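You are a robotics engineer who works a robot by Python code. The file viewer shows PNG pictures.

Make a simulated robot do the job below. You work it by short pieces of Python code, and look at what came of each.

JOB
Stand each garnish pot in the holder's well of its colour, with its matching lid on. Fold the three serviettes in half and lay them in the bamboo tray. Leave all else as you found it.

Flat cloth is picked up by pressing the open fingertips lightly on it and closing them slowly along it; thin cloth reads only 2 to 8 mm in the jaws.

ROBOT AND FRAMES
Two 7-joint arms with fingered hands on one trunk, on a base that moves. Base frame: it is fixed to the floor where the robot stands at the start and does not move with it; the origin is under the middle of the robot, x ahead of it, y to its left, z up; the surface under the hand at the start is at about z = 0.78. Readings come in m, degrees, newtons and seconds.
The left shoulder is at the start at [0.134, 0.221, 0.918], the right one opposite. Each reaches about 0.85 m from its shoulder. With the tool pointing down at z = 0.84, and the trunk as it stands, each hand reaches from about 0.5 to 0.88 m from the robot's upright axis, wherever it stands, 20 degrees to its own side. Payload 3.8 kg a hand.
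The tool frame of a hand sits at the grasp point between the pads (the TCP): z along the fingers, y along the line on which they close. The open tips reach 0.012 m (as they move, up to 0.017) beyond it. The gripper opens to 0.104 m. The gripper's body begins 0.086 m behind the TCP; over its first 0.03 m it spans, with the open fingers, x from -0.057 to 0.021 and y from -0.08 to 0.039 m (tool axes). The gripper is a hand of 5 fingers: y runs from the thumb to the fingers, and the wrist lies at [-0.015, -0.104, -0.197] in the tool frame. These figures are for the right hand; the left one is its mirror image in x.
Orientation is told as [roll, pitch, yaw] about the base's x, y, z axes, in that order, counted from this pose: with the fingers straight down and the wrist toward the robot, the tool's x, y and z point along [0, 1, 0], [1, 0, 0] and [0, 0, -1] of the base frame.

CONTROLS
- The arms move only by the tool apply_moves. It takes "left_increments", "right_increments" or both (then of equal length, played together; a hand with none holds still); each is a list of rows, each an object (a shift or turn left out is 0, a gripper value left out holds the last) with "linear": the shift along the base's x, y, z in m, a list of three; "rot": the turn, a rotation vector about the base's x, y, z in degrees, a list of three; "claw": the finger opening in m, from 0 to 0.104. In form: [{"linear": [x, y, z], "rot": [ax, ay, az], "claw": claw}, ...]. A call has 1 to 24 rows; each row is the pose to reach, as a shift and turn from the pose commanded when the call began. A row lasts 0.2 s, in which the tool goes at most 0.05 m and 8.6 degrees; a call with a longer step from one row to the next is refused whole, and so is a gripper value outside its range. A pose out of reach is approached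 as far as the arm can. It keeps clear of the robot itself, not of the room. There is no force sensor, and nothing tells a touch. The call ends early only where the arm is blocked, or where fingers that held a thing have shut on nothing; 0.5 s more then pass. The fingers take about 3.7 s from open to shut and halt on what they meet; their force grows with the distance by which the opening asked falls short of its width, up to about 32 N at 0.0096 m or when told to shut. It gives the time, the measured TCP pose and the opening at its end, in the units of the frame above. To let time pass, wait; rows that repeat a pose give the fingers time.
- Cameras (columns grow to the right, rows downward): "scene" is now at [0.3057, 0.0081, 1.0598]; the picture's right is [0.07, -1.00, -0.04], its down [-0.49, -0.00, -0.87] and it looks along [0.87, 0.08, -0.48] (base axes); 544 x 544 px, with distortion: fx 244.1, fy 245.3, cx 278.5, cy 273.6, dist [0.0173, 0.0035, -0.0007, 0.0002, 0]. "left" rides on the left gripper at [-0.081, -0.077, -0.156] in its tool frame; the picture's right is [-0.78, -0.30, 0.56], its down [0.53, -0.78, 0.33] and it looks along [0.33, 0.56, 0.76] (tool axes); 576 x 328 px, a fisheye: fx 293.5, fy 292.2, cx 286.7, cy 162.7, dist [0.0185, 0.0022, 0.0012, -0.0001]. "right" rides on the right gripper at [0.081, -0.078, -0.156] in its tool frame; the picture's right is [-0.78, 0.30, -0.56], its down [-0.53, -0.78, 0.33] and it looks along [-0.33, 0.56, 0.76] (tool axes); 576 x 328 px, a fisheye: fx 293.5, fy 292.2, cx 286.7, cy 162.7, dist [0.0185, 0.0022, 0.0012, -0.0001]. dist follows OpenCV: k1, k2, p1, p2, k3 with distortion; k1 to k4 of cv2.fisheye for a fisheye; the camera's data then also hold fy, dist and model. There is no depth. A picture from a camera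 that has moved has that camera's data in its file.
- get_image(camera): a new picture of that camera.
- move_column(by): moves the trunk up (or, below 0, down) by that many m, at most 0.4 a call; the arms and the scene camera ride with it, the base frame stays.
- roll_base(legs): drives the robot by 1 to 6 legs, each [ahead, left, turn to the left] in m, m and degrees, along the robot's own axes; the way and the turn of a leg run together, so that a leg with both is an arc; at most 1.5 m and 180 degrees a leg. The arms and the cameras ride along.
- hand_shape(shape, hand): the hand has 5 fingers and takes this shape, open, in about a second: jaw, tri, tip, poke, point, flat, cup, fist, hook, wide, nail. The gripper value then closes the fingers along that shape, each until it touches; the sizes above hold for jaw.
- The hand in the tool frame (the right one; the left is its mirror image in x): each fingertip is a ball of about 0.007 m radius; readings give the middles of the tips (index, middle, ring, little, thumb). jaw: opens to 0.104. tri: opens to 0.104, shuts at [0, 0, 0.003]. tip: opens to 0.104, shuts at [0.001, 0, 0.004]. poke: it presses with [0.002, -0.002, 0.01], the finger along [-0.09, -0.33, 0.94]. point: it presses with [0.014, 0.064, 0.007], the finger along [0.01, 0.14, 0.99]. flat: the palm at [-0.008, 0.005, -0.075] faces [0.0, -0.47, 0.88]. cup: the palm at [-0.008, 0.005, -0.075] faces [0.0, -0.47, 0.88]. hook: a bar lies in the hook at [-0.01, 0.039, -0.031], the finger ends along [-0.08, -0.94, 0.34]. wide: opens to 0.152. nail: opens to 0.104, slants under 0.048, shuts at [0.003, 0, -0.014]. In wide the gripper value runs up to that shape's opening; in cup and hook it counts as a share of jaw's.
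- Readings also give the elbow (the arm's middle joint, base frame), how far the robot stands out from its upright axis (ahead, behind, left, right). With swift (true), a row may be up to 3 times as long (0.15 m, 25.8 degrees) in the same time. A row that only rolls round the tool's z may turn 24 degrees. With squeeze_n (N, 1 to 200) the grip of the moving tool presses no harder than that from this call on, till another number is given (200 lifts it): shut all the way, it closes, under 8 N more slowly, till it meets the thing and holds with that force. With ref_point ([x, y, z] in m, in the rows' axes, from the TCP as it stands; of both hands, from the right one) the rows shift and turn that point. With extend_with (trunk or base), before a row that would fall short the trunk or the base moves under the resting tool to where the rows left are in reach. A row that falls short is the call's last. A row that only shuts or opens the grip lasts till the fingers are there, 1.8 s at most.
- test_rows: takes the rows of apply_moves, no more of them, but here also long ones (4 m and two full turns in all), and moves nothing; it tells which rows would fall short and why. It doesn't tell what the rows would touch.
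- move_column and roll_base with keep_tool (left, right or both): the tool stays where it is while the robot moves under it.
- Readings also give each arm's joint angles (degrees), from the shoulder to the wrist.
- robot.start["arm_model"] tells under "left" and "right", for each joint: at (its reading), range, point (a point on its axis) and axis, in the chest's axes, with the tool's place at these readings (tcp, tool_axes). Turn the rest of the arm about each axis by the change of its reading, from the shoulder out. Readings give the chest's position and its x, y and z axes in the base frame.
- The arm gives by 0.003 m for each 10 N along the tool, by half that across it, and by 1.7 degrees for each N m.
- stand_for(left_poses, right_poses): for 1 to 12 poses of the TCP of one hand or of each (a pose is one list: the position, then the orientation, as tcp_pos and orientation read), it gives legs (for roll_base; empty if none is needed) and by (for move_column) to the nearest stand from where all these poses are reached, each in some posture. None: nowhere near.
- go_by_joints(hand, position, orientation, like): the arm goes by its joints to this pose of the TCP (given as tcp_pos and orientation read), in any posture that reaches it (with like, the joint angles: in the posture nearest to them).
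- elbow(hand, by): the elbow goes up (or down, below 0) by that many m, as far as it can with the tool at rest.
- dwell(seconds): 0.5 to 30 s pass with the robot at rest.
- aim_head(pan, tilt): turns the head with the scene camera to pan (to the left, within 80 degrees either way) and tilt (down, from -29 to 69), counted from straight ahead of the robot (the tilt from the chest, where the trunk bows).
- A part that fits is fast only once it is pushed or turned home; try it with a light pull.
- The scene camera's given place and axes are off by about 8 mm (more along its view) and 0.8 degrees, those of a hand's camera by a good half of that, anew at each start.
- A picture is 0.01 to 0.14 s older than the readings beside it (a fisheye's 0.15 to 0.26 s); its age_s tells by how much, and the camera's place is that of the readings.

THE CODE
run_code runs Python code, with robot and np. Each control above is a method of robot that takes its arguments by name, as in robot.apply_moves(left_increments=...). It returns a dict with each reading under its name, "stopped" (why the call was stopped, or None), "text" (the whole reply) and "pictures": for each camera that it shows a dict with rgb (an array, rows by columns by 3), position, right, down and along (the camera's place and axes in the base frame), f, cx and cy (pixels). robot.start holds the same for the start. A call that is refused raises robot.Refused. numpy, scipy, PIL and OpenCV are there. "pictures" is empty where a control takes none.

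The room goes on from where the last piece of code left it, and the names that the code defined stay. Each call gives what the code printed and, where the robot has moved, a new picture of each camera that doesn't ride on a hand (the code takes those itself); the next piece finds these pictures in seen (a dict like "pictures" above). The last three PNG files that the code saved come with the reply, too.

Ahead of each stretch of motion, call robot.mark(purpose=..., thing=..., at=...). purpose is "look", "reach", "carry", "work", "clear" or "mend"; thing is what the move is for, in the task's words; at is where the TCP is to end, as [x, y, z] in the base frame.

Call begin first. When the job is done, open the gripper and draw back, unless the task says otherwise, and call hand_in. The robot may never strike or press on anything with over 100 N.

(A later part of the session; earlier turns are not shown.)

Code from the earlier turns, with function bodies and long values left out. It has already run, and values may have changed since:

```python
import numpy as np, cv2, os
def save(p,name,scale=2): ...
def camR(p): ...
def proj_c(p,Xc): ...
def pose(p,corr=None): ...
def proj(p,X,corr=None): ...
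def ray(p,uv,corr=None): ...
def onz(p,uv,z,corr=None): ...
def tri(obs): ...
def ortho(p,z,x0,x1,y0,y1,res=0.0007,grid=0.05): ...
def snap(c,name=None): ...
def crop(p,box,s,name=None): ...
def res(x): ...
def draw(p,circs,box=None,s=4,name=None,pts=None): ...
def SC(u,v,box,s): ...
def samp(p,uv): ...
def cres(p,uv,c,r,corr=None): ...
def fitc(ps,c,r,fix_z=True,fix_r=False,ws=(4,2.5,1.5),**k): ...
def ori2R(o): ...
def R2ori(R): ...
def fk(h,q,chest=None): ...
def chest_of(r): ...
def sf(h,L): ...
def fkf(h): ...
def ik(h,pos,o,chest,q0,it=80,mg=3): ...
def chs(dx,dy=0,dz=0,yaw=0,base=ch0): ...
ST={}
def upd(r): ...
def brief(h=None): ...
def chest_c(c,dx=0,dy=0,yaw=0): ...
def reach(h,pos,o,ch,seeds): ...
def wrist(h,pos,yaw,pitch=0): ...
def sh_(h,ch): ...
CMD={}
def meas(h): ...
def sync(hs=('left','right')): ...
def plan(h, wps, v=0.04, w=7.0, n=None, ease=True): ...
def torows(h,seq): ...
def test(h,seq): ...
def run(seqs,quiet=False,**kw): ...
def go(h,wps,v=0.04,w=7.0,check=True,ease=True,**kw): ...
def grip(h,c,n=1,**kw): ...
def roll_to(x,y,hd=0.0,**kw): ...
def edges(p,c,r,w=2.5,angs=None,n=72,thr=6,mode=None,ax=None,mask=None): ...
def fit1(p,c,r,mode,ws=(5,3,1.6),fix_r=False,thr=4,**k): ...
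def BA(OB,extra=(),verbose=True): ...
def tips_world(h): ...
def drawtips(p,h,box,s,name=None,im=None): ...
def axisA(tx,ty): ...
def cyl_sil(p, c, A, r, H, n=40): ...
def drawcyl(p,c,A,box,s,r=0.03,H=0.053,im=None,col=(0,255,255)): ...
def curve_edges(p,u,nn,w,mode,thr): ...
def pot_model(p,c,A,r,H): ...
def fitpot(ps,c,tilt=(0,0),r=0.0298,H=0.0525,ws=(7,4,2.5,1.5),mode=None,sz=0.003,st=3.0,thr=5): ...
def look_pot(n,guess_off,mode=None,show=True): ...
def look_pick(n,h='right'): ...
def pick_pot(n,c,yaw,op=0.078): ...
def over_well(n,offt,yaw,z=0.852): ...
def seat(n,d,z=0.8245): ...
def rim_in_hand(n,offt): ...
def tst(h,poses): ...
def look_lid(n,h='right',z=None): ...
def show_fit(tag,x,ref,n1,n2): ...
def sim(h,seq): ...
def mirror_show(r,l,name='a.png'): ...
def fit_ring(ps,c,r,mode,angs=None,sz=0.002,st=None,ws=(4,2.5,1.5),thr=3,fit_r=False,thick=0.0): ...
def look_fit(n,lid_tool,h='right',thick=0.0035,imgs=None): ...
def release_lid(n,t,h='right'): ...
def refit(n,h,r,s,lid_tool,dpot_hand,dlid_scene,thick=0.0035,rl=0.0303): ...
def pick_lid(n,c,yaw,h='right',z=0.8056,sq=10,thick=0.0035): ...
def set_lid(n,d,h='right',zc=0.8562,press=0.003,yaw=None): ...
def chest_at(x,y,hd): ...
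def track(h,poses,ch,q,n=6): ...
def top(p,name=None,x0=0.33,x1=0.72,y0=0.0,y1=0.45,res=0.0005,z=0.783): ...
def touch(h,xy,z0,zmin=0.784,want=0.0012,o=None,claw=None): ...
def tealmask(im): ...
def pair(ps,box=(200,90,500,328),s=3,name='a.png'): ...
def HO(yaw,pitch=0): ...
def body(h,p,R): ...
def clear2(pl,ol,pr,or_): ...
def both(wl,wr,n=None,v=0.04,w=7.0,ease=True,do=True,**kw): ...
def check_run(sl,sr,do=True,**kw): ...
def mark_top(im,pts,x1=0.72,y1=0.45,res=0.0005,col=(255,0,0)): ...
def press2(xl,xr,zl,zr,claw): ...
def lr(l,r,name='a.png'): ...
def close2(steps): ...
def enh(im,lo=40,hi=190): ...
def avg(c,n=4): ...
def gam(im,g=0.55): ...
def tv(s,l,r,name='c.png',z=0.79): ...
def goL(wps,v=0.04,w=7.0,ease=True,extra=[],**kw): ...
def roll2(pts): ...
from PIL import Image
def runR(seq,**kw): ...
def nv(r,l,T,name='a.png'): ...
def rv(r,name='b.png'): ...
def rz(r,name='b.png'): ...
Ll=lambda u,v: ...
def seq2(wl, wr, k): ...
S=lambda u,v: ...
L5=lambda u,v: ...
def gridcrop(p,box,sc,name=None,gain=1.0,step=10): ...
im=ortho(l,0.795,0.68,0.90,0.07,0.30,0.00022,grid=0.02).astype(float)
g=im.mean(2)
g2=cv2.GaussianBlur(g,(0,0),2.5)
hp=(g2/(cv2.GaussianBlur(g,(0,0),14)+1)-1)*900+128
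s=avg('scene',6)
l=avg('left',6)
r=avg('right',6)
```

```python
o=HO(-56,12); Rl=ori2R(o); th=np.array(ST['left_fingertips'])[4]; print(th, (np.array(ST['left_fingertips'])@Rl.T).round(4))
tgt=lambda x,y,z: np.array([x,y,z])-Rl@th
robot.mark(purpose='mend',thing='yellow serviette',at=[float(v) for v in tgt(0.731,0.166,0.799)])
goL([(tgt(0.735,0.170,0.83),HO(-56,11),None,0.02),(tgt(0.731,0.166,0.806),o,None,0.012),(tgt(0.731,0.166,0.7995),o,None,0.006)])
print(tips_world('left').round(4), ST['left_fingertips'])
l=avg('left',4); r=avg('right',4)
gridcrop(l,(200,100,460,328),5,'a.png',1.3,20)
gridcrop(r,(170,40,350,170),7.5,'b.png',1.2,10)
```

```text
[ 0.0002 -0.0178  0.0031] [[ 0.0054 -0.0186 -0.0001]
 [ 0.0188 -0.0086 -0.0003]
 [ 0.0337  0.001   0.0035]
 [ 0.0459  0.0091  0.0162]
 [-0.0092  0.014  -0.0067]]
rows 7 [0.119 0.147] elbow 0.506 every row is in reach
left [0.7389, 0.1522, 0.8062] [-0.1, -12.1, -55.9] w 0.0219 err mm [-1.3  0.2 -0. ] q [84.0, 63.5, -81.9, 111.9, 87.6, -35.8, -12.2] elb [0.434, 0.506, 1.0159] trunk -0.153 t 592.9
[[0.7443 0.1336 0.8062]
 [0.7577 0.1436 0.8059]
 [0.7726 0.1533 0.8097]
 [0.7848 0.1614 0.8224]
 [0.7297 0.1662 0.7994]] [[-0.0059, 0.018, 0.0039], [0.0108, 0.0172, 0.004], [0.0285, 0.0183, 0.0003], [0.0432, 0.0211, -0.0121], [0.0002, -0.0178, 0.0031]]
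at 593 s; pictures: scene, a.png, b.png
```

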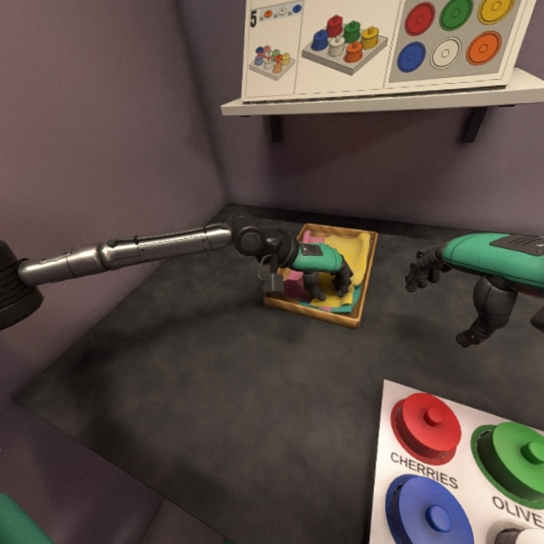

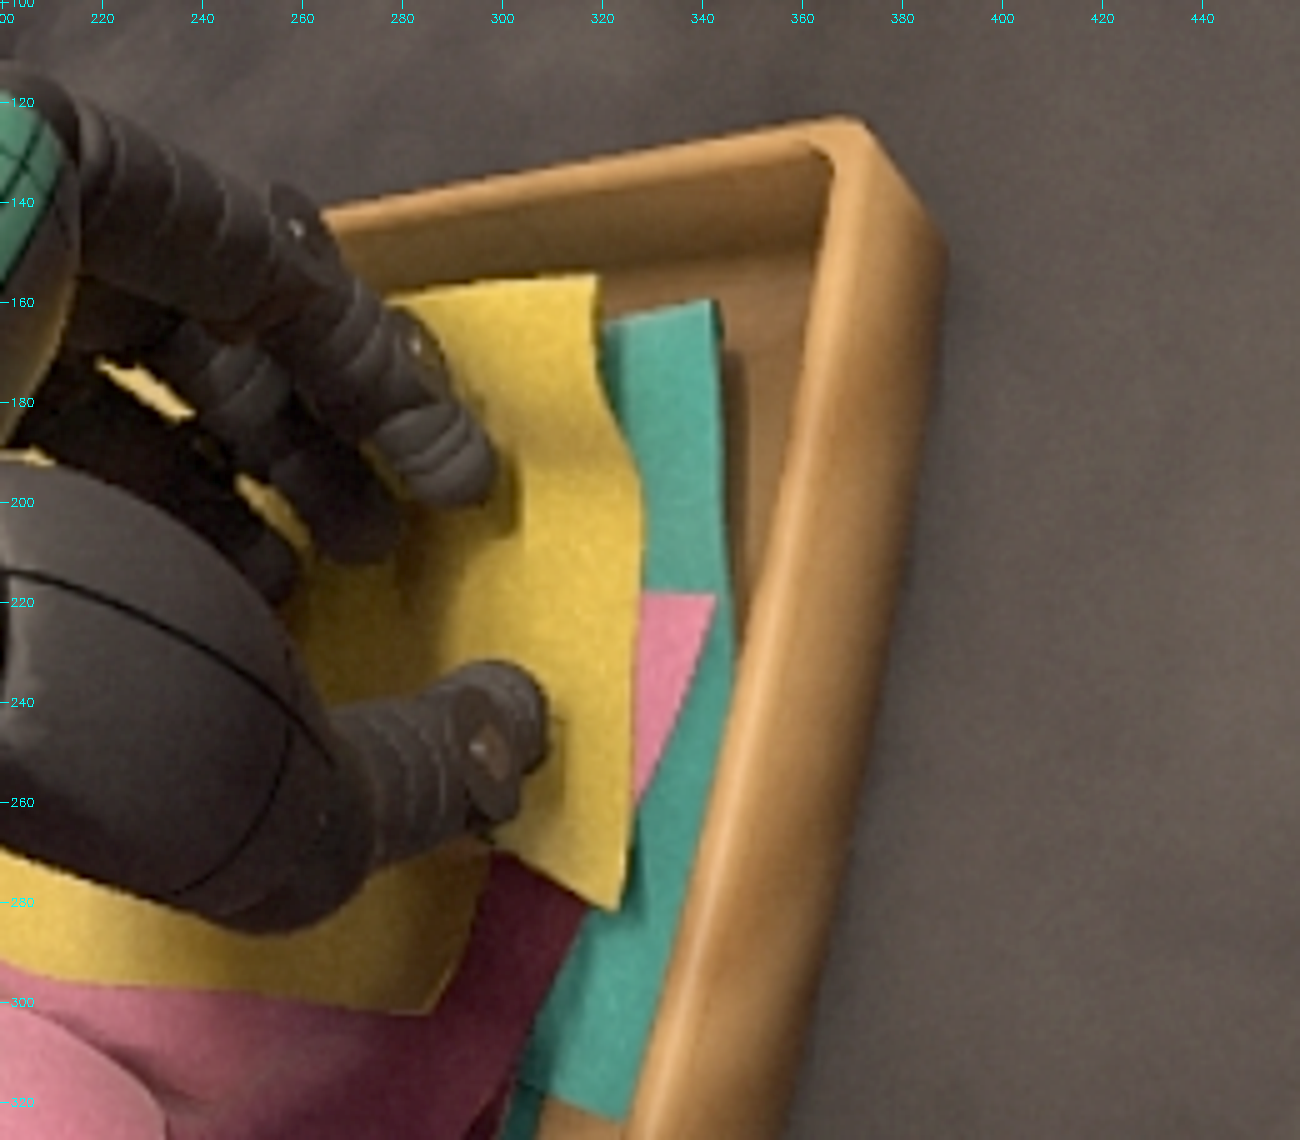

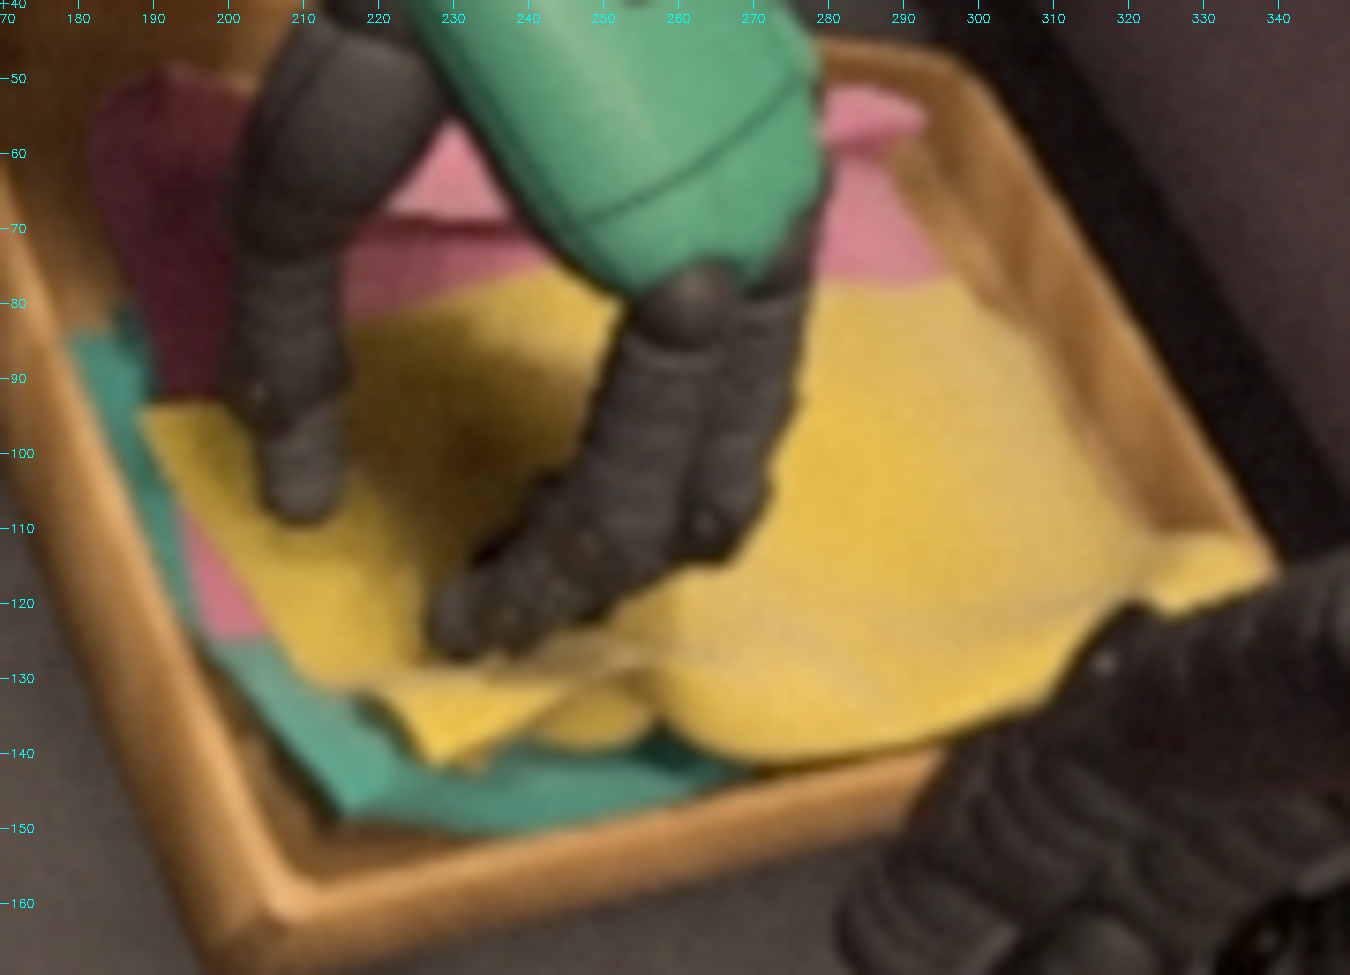

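```python
goL([(tgt(0.731,0.166,0.797),o,None,0.003),(tgt(0.737,0.176,0.797),o,None,0.005)])
print(tips_world('left').round(4), ST['left_fingertips'])
l=avg('left',4); r=avg('right',4)
gridcrop(l,(200,100,460,328),5,'a.png',1.3,20)
gridcrop(r,(170,40,350,170),7.5,'b.png',1.2,10)
```

```text
rows 5 [0.127 0.191] elbow 0.506 every row is in reach
left [0.7455, 0.162, 0.8044] [-0.1, -12.2, -55.9] w 0.0219 err mm [-0.7  0.   0.7] q [83.4, 63.8, -81.2, 110.2, 90.4, -35.9, -15.9] elb [0.433, 0.507, 1.0151] trunk -0.153 t 594.5
[[0.7509 0.1434 0.8044]
 [0.7643 0.1534 0.8041]
 [0.7792 0.1631 0.8079]
 [0.7914 0.1713 0.8206]
 [0.7363 0.176  0.7976]] [[-0.0059, 0.018, 0.0039], [0.0108, 0.0172, 0.004], [0.0285, 0.0183, 0.0003], [0.0432, 0.0211, -0.0121], [0.0002, -0.0178, 0.0031]]
at 595 s; pictures: scene, a.png, b.png
```

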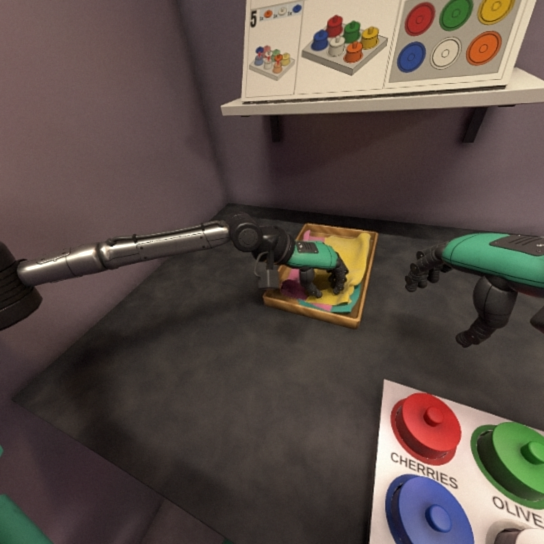

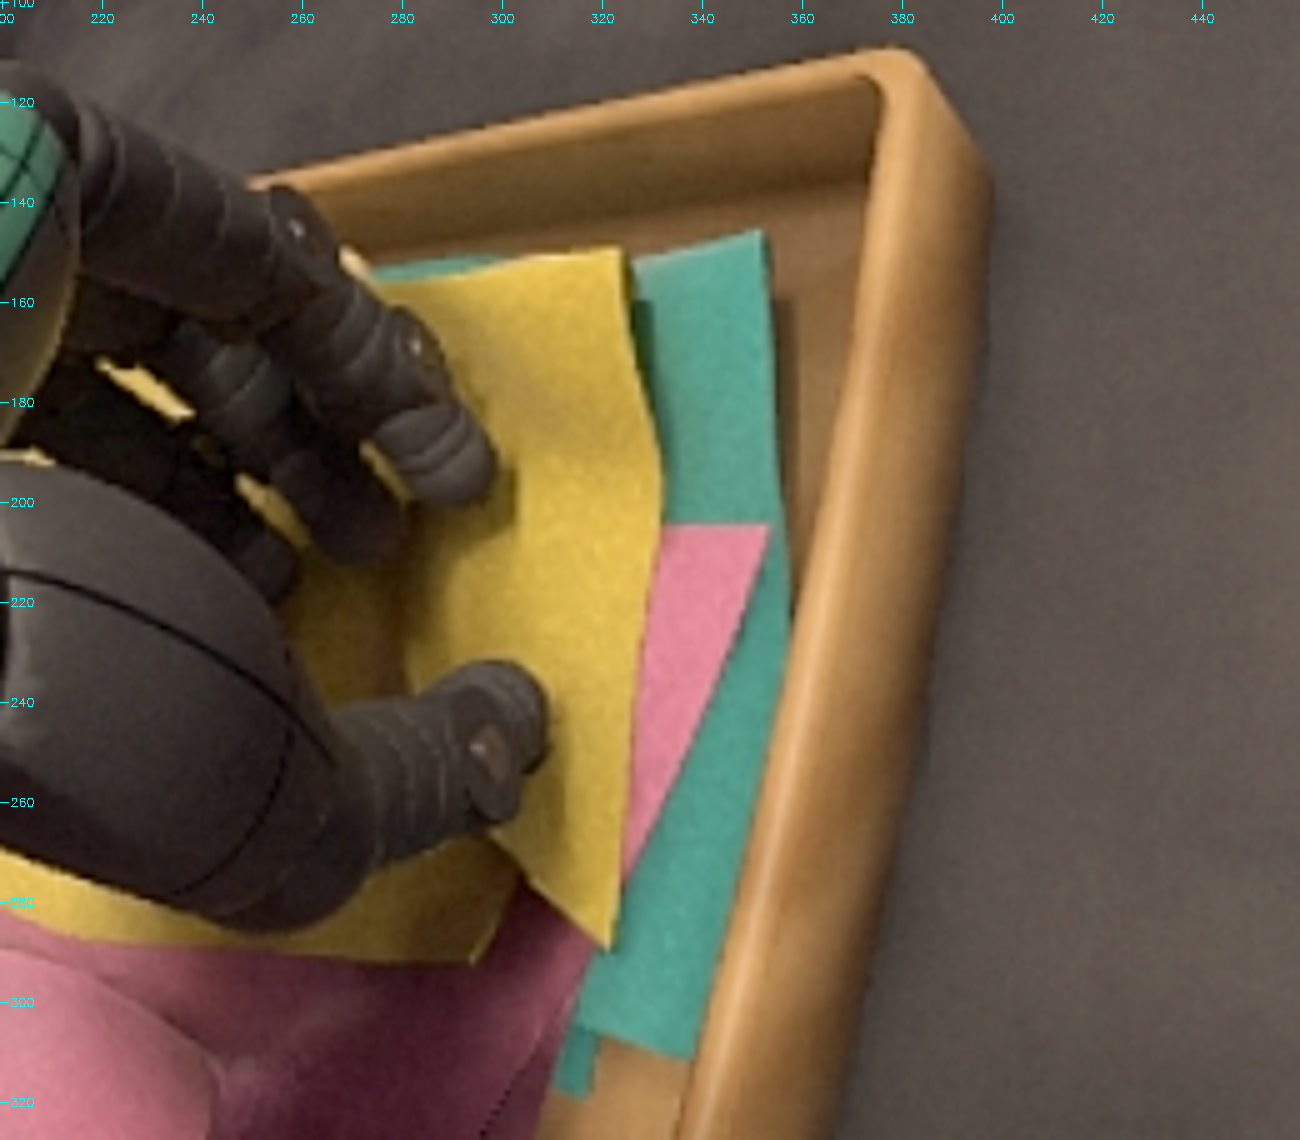

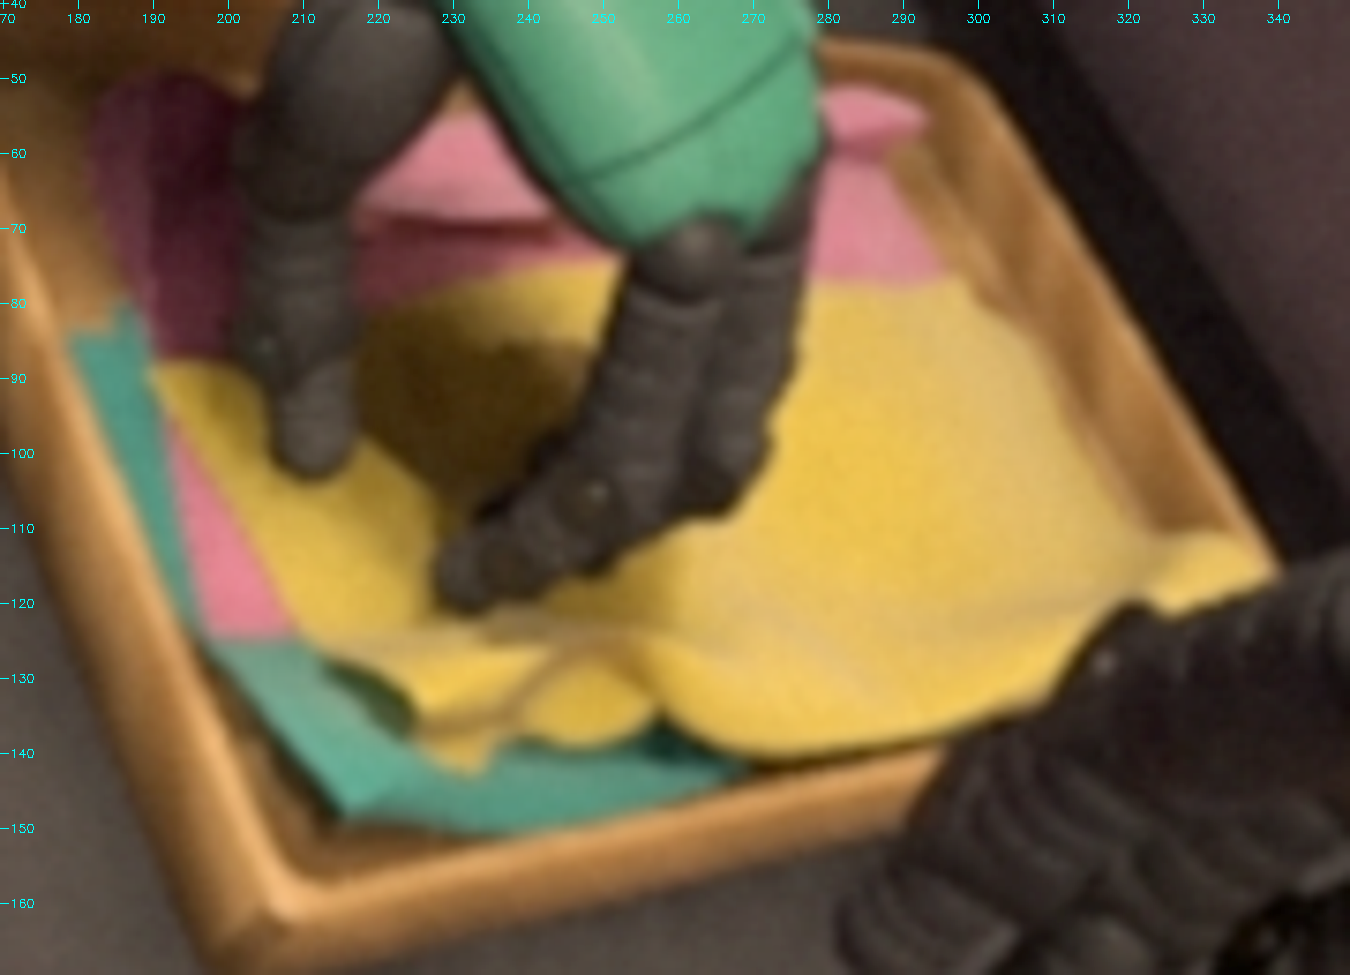

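```python
goL([(tgt(0.744,0.187,0.797),o,None,0.005)])
robot.mark(purpose='clear',thing='yellow serviette',at=[0.80,0.31,0.925])
wps=[(tgt(0.744,0.187,0.825),o,0.022,0.014),((0.775,0.22,0.885),HO(-45,12),0.05,0.035),((0.80,0.31,0.925),HO(-25,18),0.09,0.03)]
sq=plan('left',wps); print([round(x[1],3) for x in sim('left',sq)])
goL(wps)
s=avg('scene',8); l=avg('left',6); r=avg('right',6)
tv(s,l,r,z=0.797)
gridcrop(s,(260,210,390,335),9,'a.png',1.2,10)
gridcrop(r,(150,30,350,180),7,'b.png',1.2,10)
```

```text
rows 4 [0.14  0.185] elbow 0.507 every row is in reach
left [0.7524, 0.1733, 0.804] [-0.1, -12.2, -55.9] w 0.022 err mm [-0.8  0.3  0.3] q [82.9, 64.2, -80.4, 108.3, 93.5, -36.4, -19.7] elb [0.431, 0.5082, 1.015] trunk -0.153 t 595.7
[np.float64(0.508), np.float64(0.509), np.float64(0.511), np.float64(0.517), np.float64(0.522), np.float64(0.527), np.float64(0.532), np.float64(0.538), np.float64(0.54)]
rows 9 [0.141 0.099] elbow 0.54 every row is in reach
Traceback (most recent call last):
  File "code261", line 5, in <module>
    goL(wps)
    ~~~^^^^^
  File "code110", line 6, in goL
    assert 'every row' in t and cl[0]>0.01 and cl[1]>0.012 and ey<0.522
           ^^^^^^^^^^^^^^^^^^^^^^^^^^^^^^^^^^^^^^^^^^^^^^^^^^^^^^^^^^^^
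AssertionError
at 596 s; pictures: scene
```

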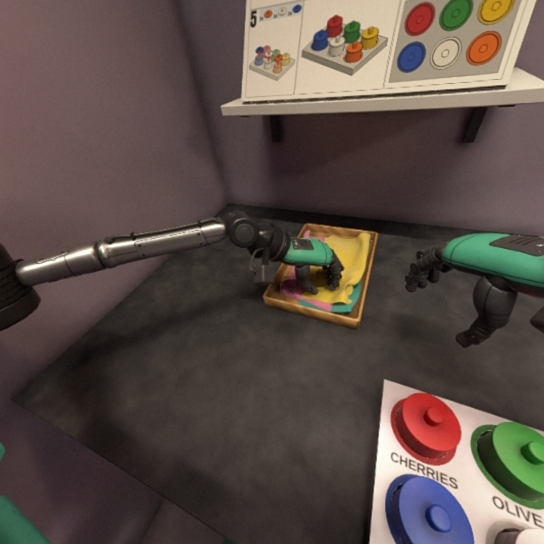

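```python
for P,oo in [((0.76,0.19,0.95),HO(-50,8)),((0.78,0.21,0.95),HO(-45,10)),((0.80,0.25,0.94),HO(-40,12)),((0.82,0.28,0.93),HO(-35,14)),((0.74,0.16,0.95),HO(-50,5))]:
    wps=[(tgt(0.744,0.187,0.825),o,0.022,0.014),(P,oo,0.09,0.03)]
    sq=plan('left',wps); print(P,max(round(float(x[1]),3) for x in sim('left',sq)), np.array([clear2(a[0],R2ori(a[1]),CMD['right'][0],R2ori(CMD['right'][1])) for a in sq]).min(0), robot.test_rows(left_increments=torows('left',sq))['text'].split('\n')[0])
```

```text
(0.76, 0.19, 0.95) 0.511 [0.136 0.097] every row is in reach
(0.78, 0.21, 0.95) 0.513 [0.139 0.083] every row is in reach
(0.8, 0.25, 0.94) 0.52 [0.139 0.075] every row is in reach
(0.82, 0.28, 0.93) 0.523 [0.139 0.071] every row is in reach
(0.74, 0.16, 0.95) 0.51 [0.114 0.113] every row is in reach
at 596 s; pictures: scene
```

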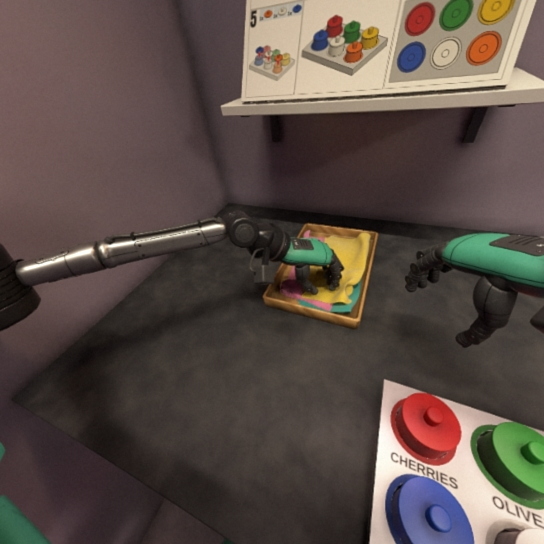

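```python
robot.mark(purpose='clear',thing='yellow serviette',at=[0.76,0.195,0.96])
goL([(tgt(0.744,0.187,0.825),o,0.022,0.014),((0.76,0.195,0.96),HO(-50,8),0.08,0.028)])
s=avg('scene',8); l=avg('left',6); r=avg('right',6)
tv(s,l,r,z=0.797)
gridcrop(s,(260,210,390,335),9,'a.png',1.2,10)
gridcrop(r,(150,30,350,180),7,'b.png',1.2,10)
```

```text
rows 8 [0.136 0.094] elbow 0.512 every row is in reach
left [0.7591, 0.195, 0.9611] [0.0, -8.2, -49.9] w 0.0777 err mm [-0.9  0.   1.1] q [99.1, 64.2, -72.0, 108.5, 96.8, -58.7, -5.9] elb [0.4383, 0.5081, 1.063] trunk -0.153 t 597.8
at 598 s; pictures: scene, c.png, a.png, b.png
```

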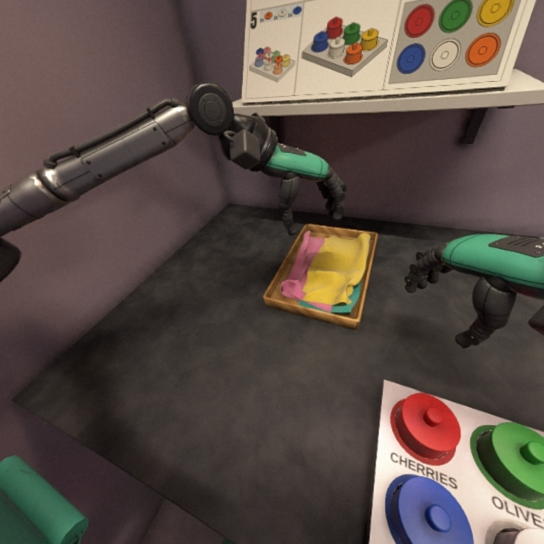

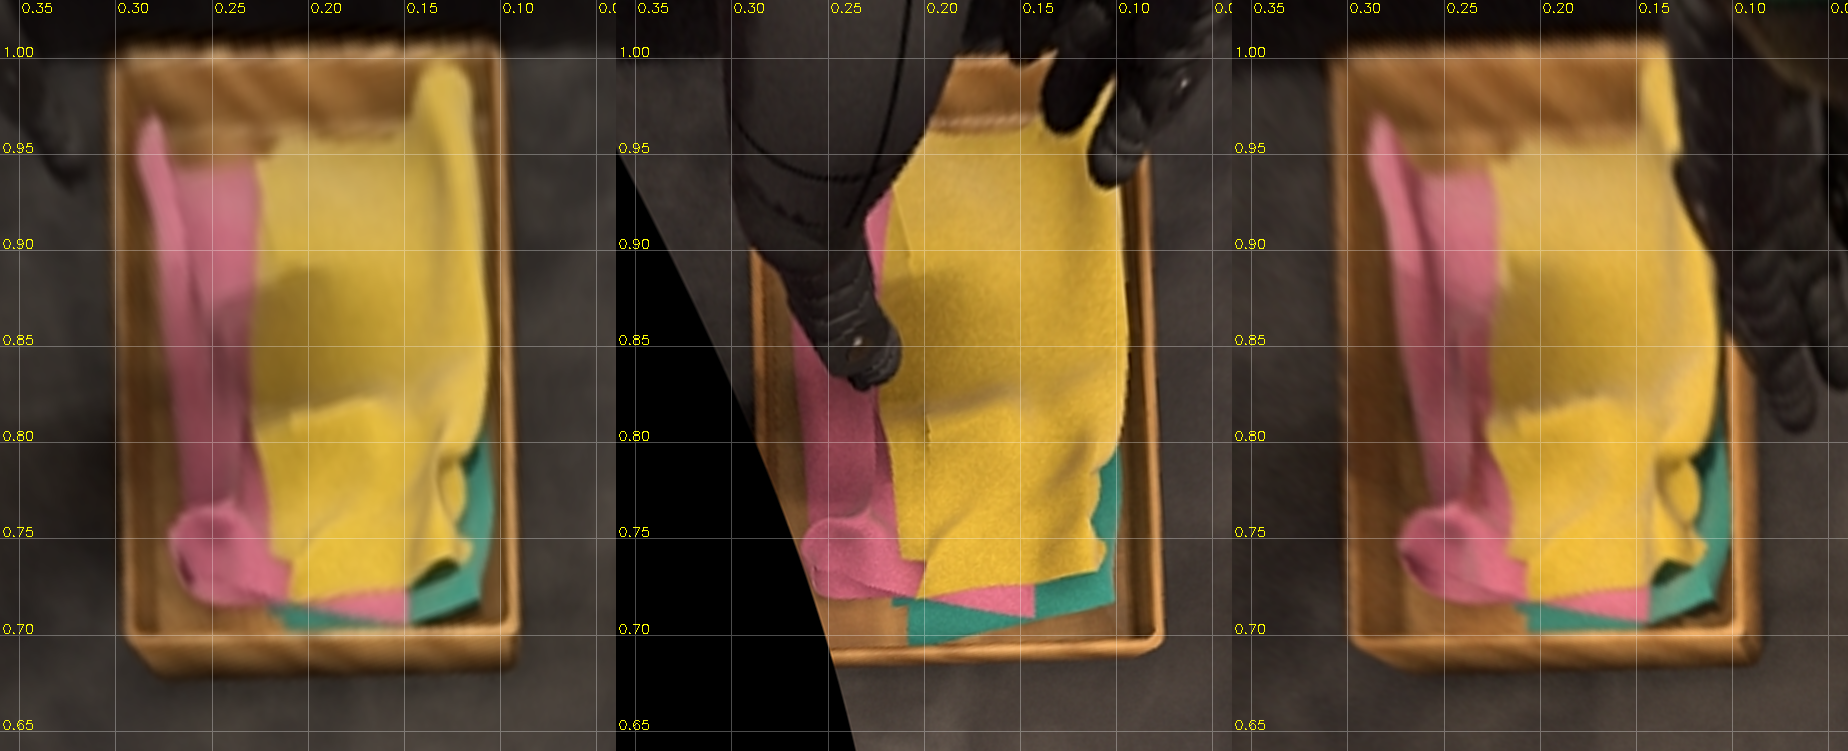

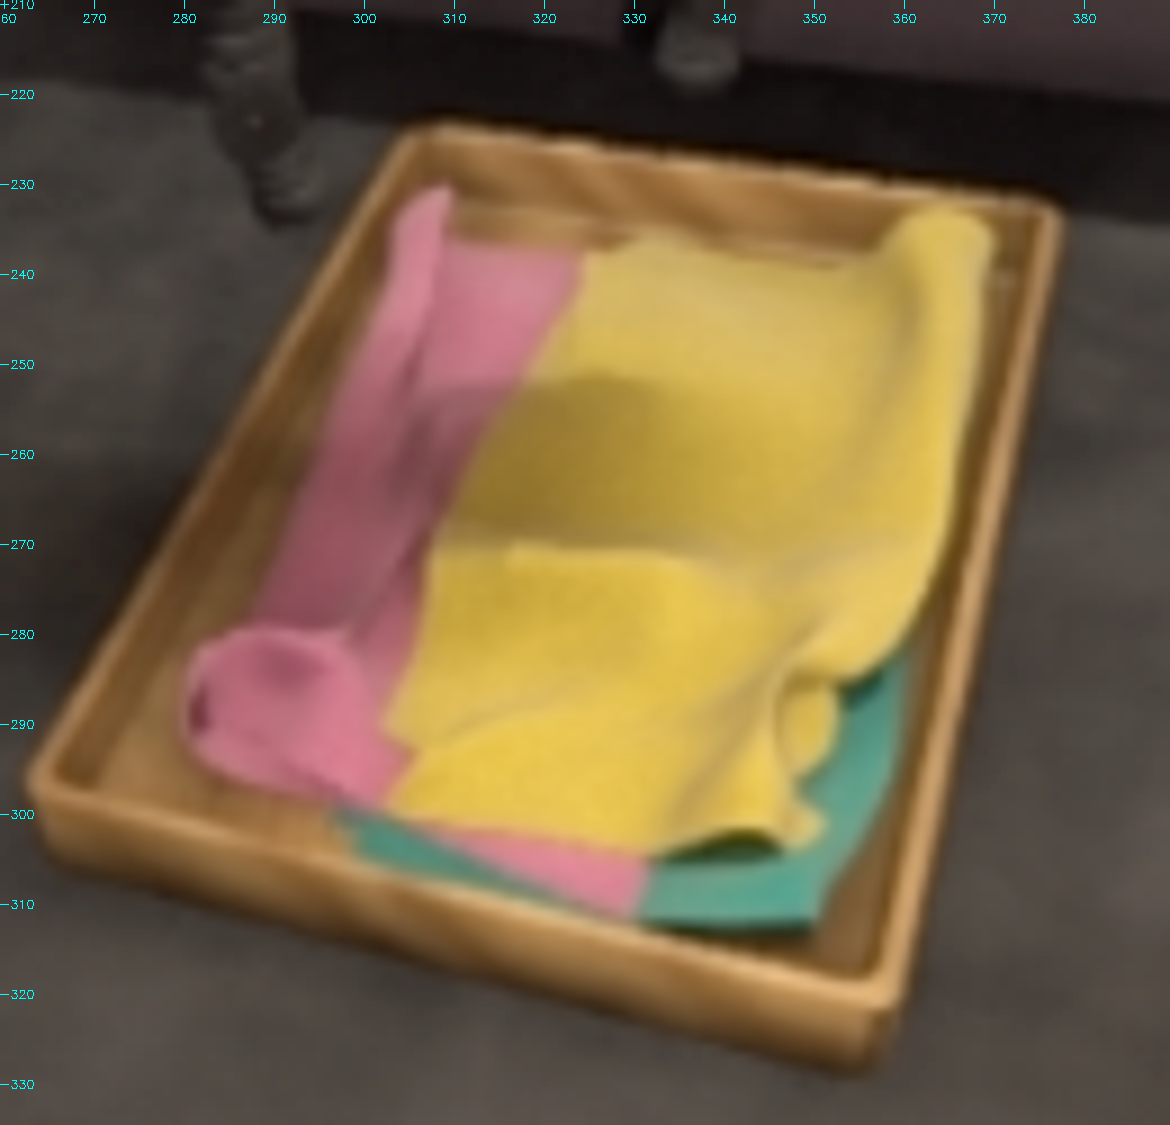

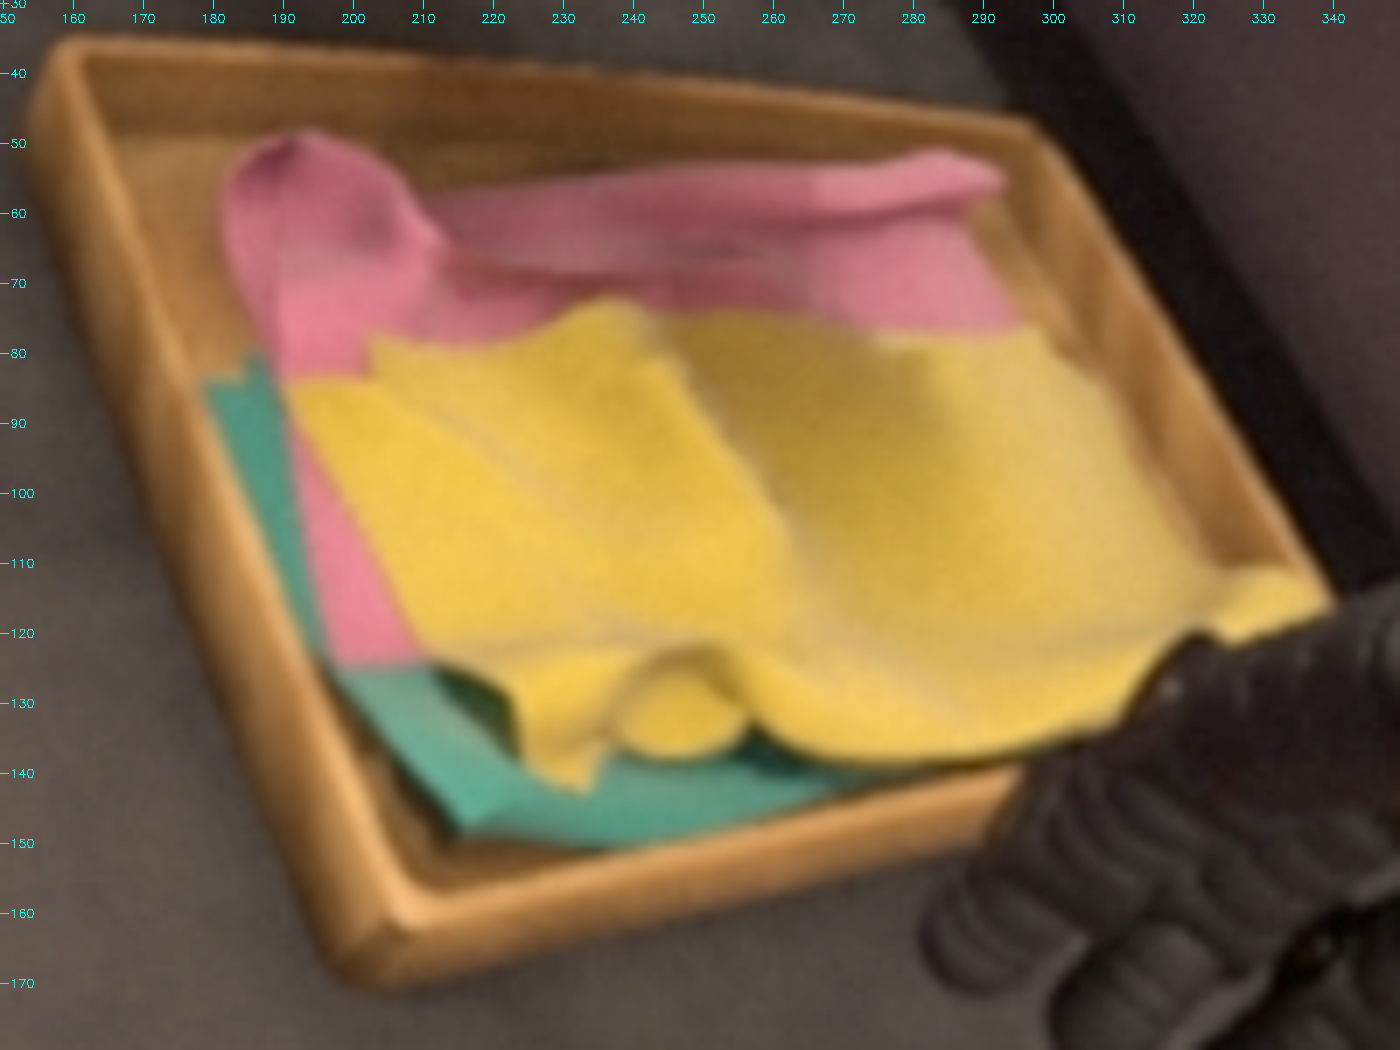

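```python
robot.mark(purpose='look',thing='garnish pots in the holder',at=[0.66,0.0,0.925])
upd(robot.aim_head(pan=-30,tilt=45))
s=avg('scene',6)
crop(s,(0,0,544,544),2.4,'a.png')
brief()
```

```text
left [0.7592, 0.1952, 0.9607] [0.0, -8.2, -49.9] w 0.0813 jaw q [99.1, 64.2, -72.1, 108.5, 96.8, -58.7, -6.0] elb [0.4383, 0.5081, 1.063]
right [0.6599, 0.0004, 0.9259] [-0.1, -8.1, 42.1] w 0.0709 jaw q [116.6, 55.7, -94.9, 132.4, -110.4, 53.5, -136.0] elb [0.4639, -0.4102, 1.106]
base [0.2049, 0.0422, -0.5] chest [0.2438, 0.0376, 1.0752] pitch 13.8 trunk [-0.153, 0.303] out [0.63, 0.36, 0.54, 0.5] t 599.4 stopped None
at 599 s; pictures: scene, a.png
```

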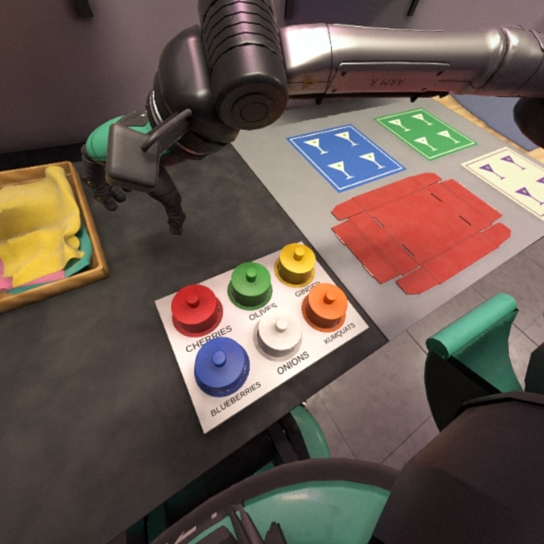

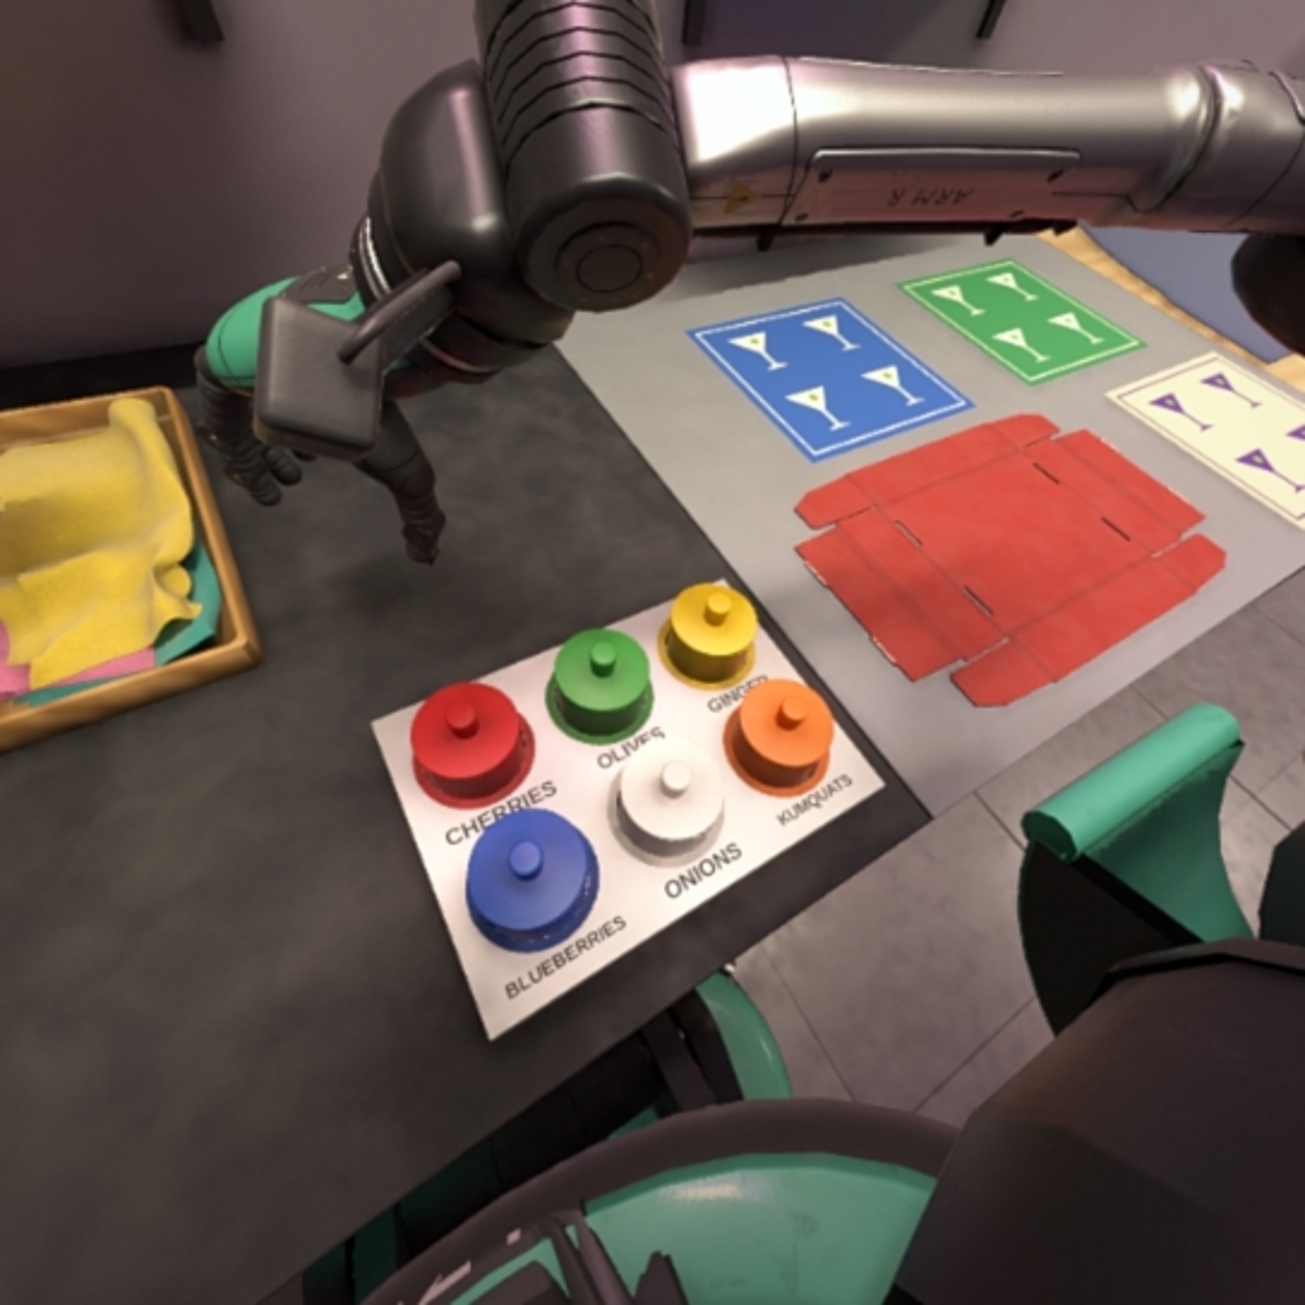

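Request:
hand_in()

```text
Handed in.
```

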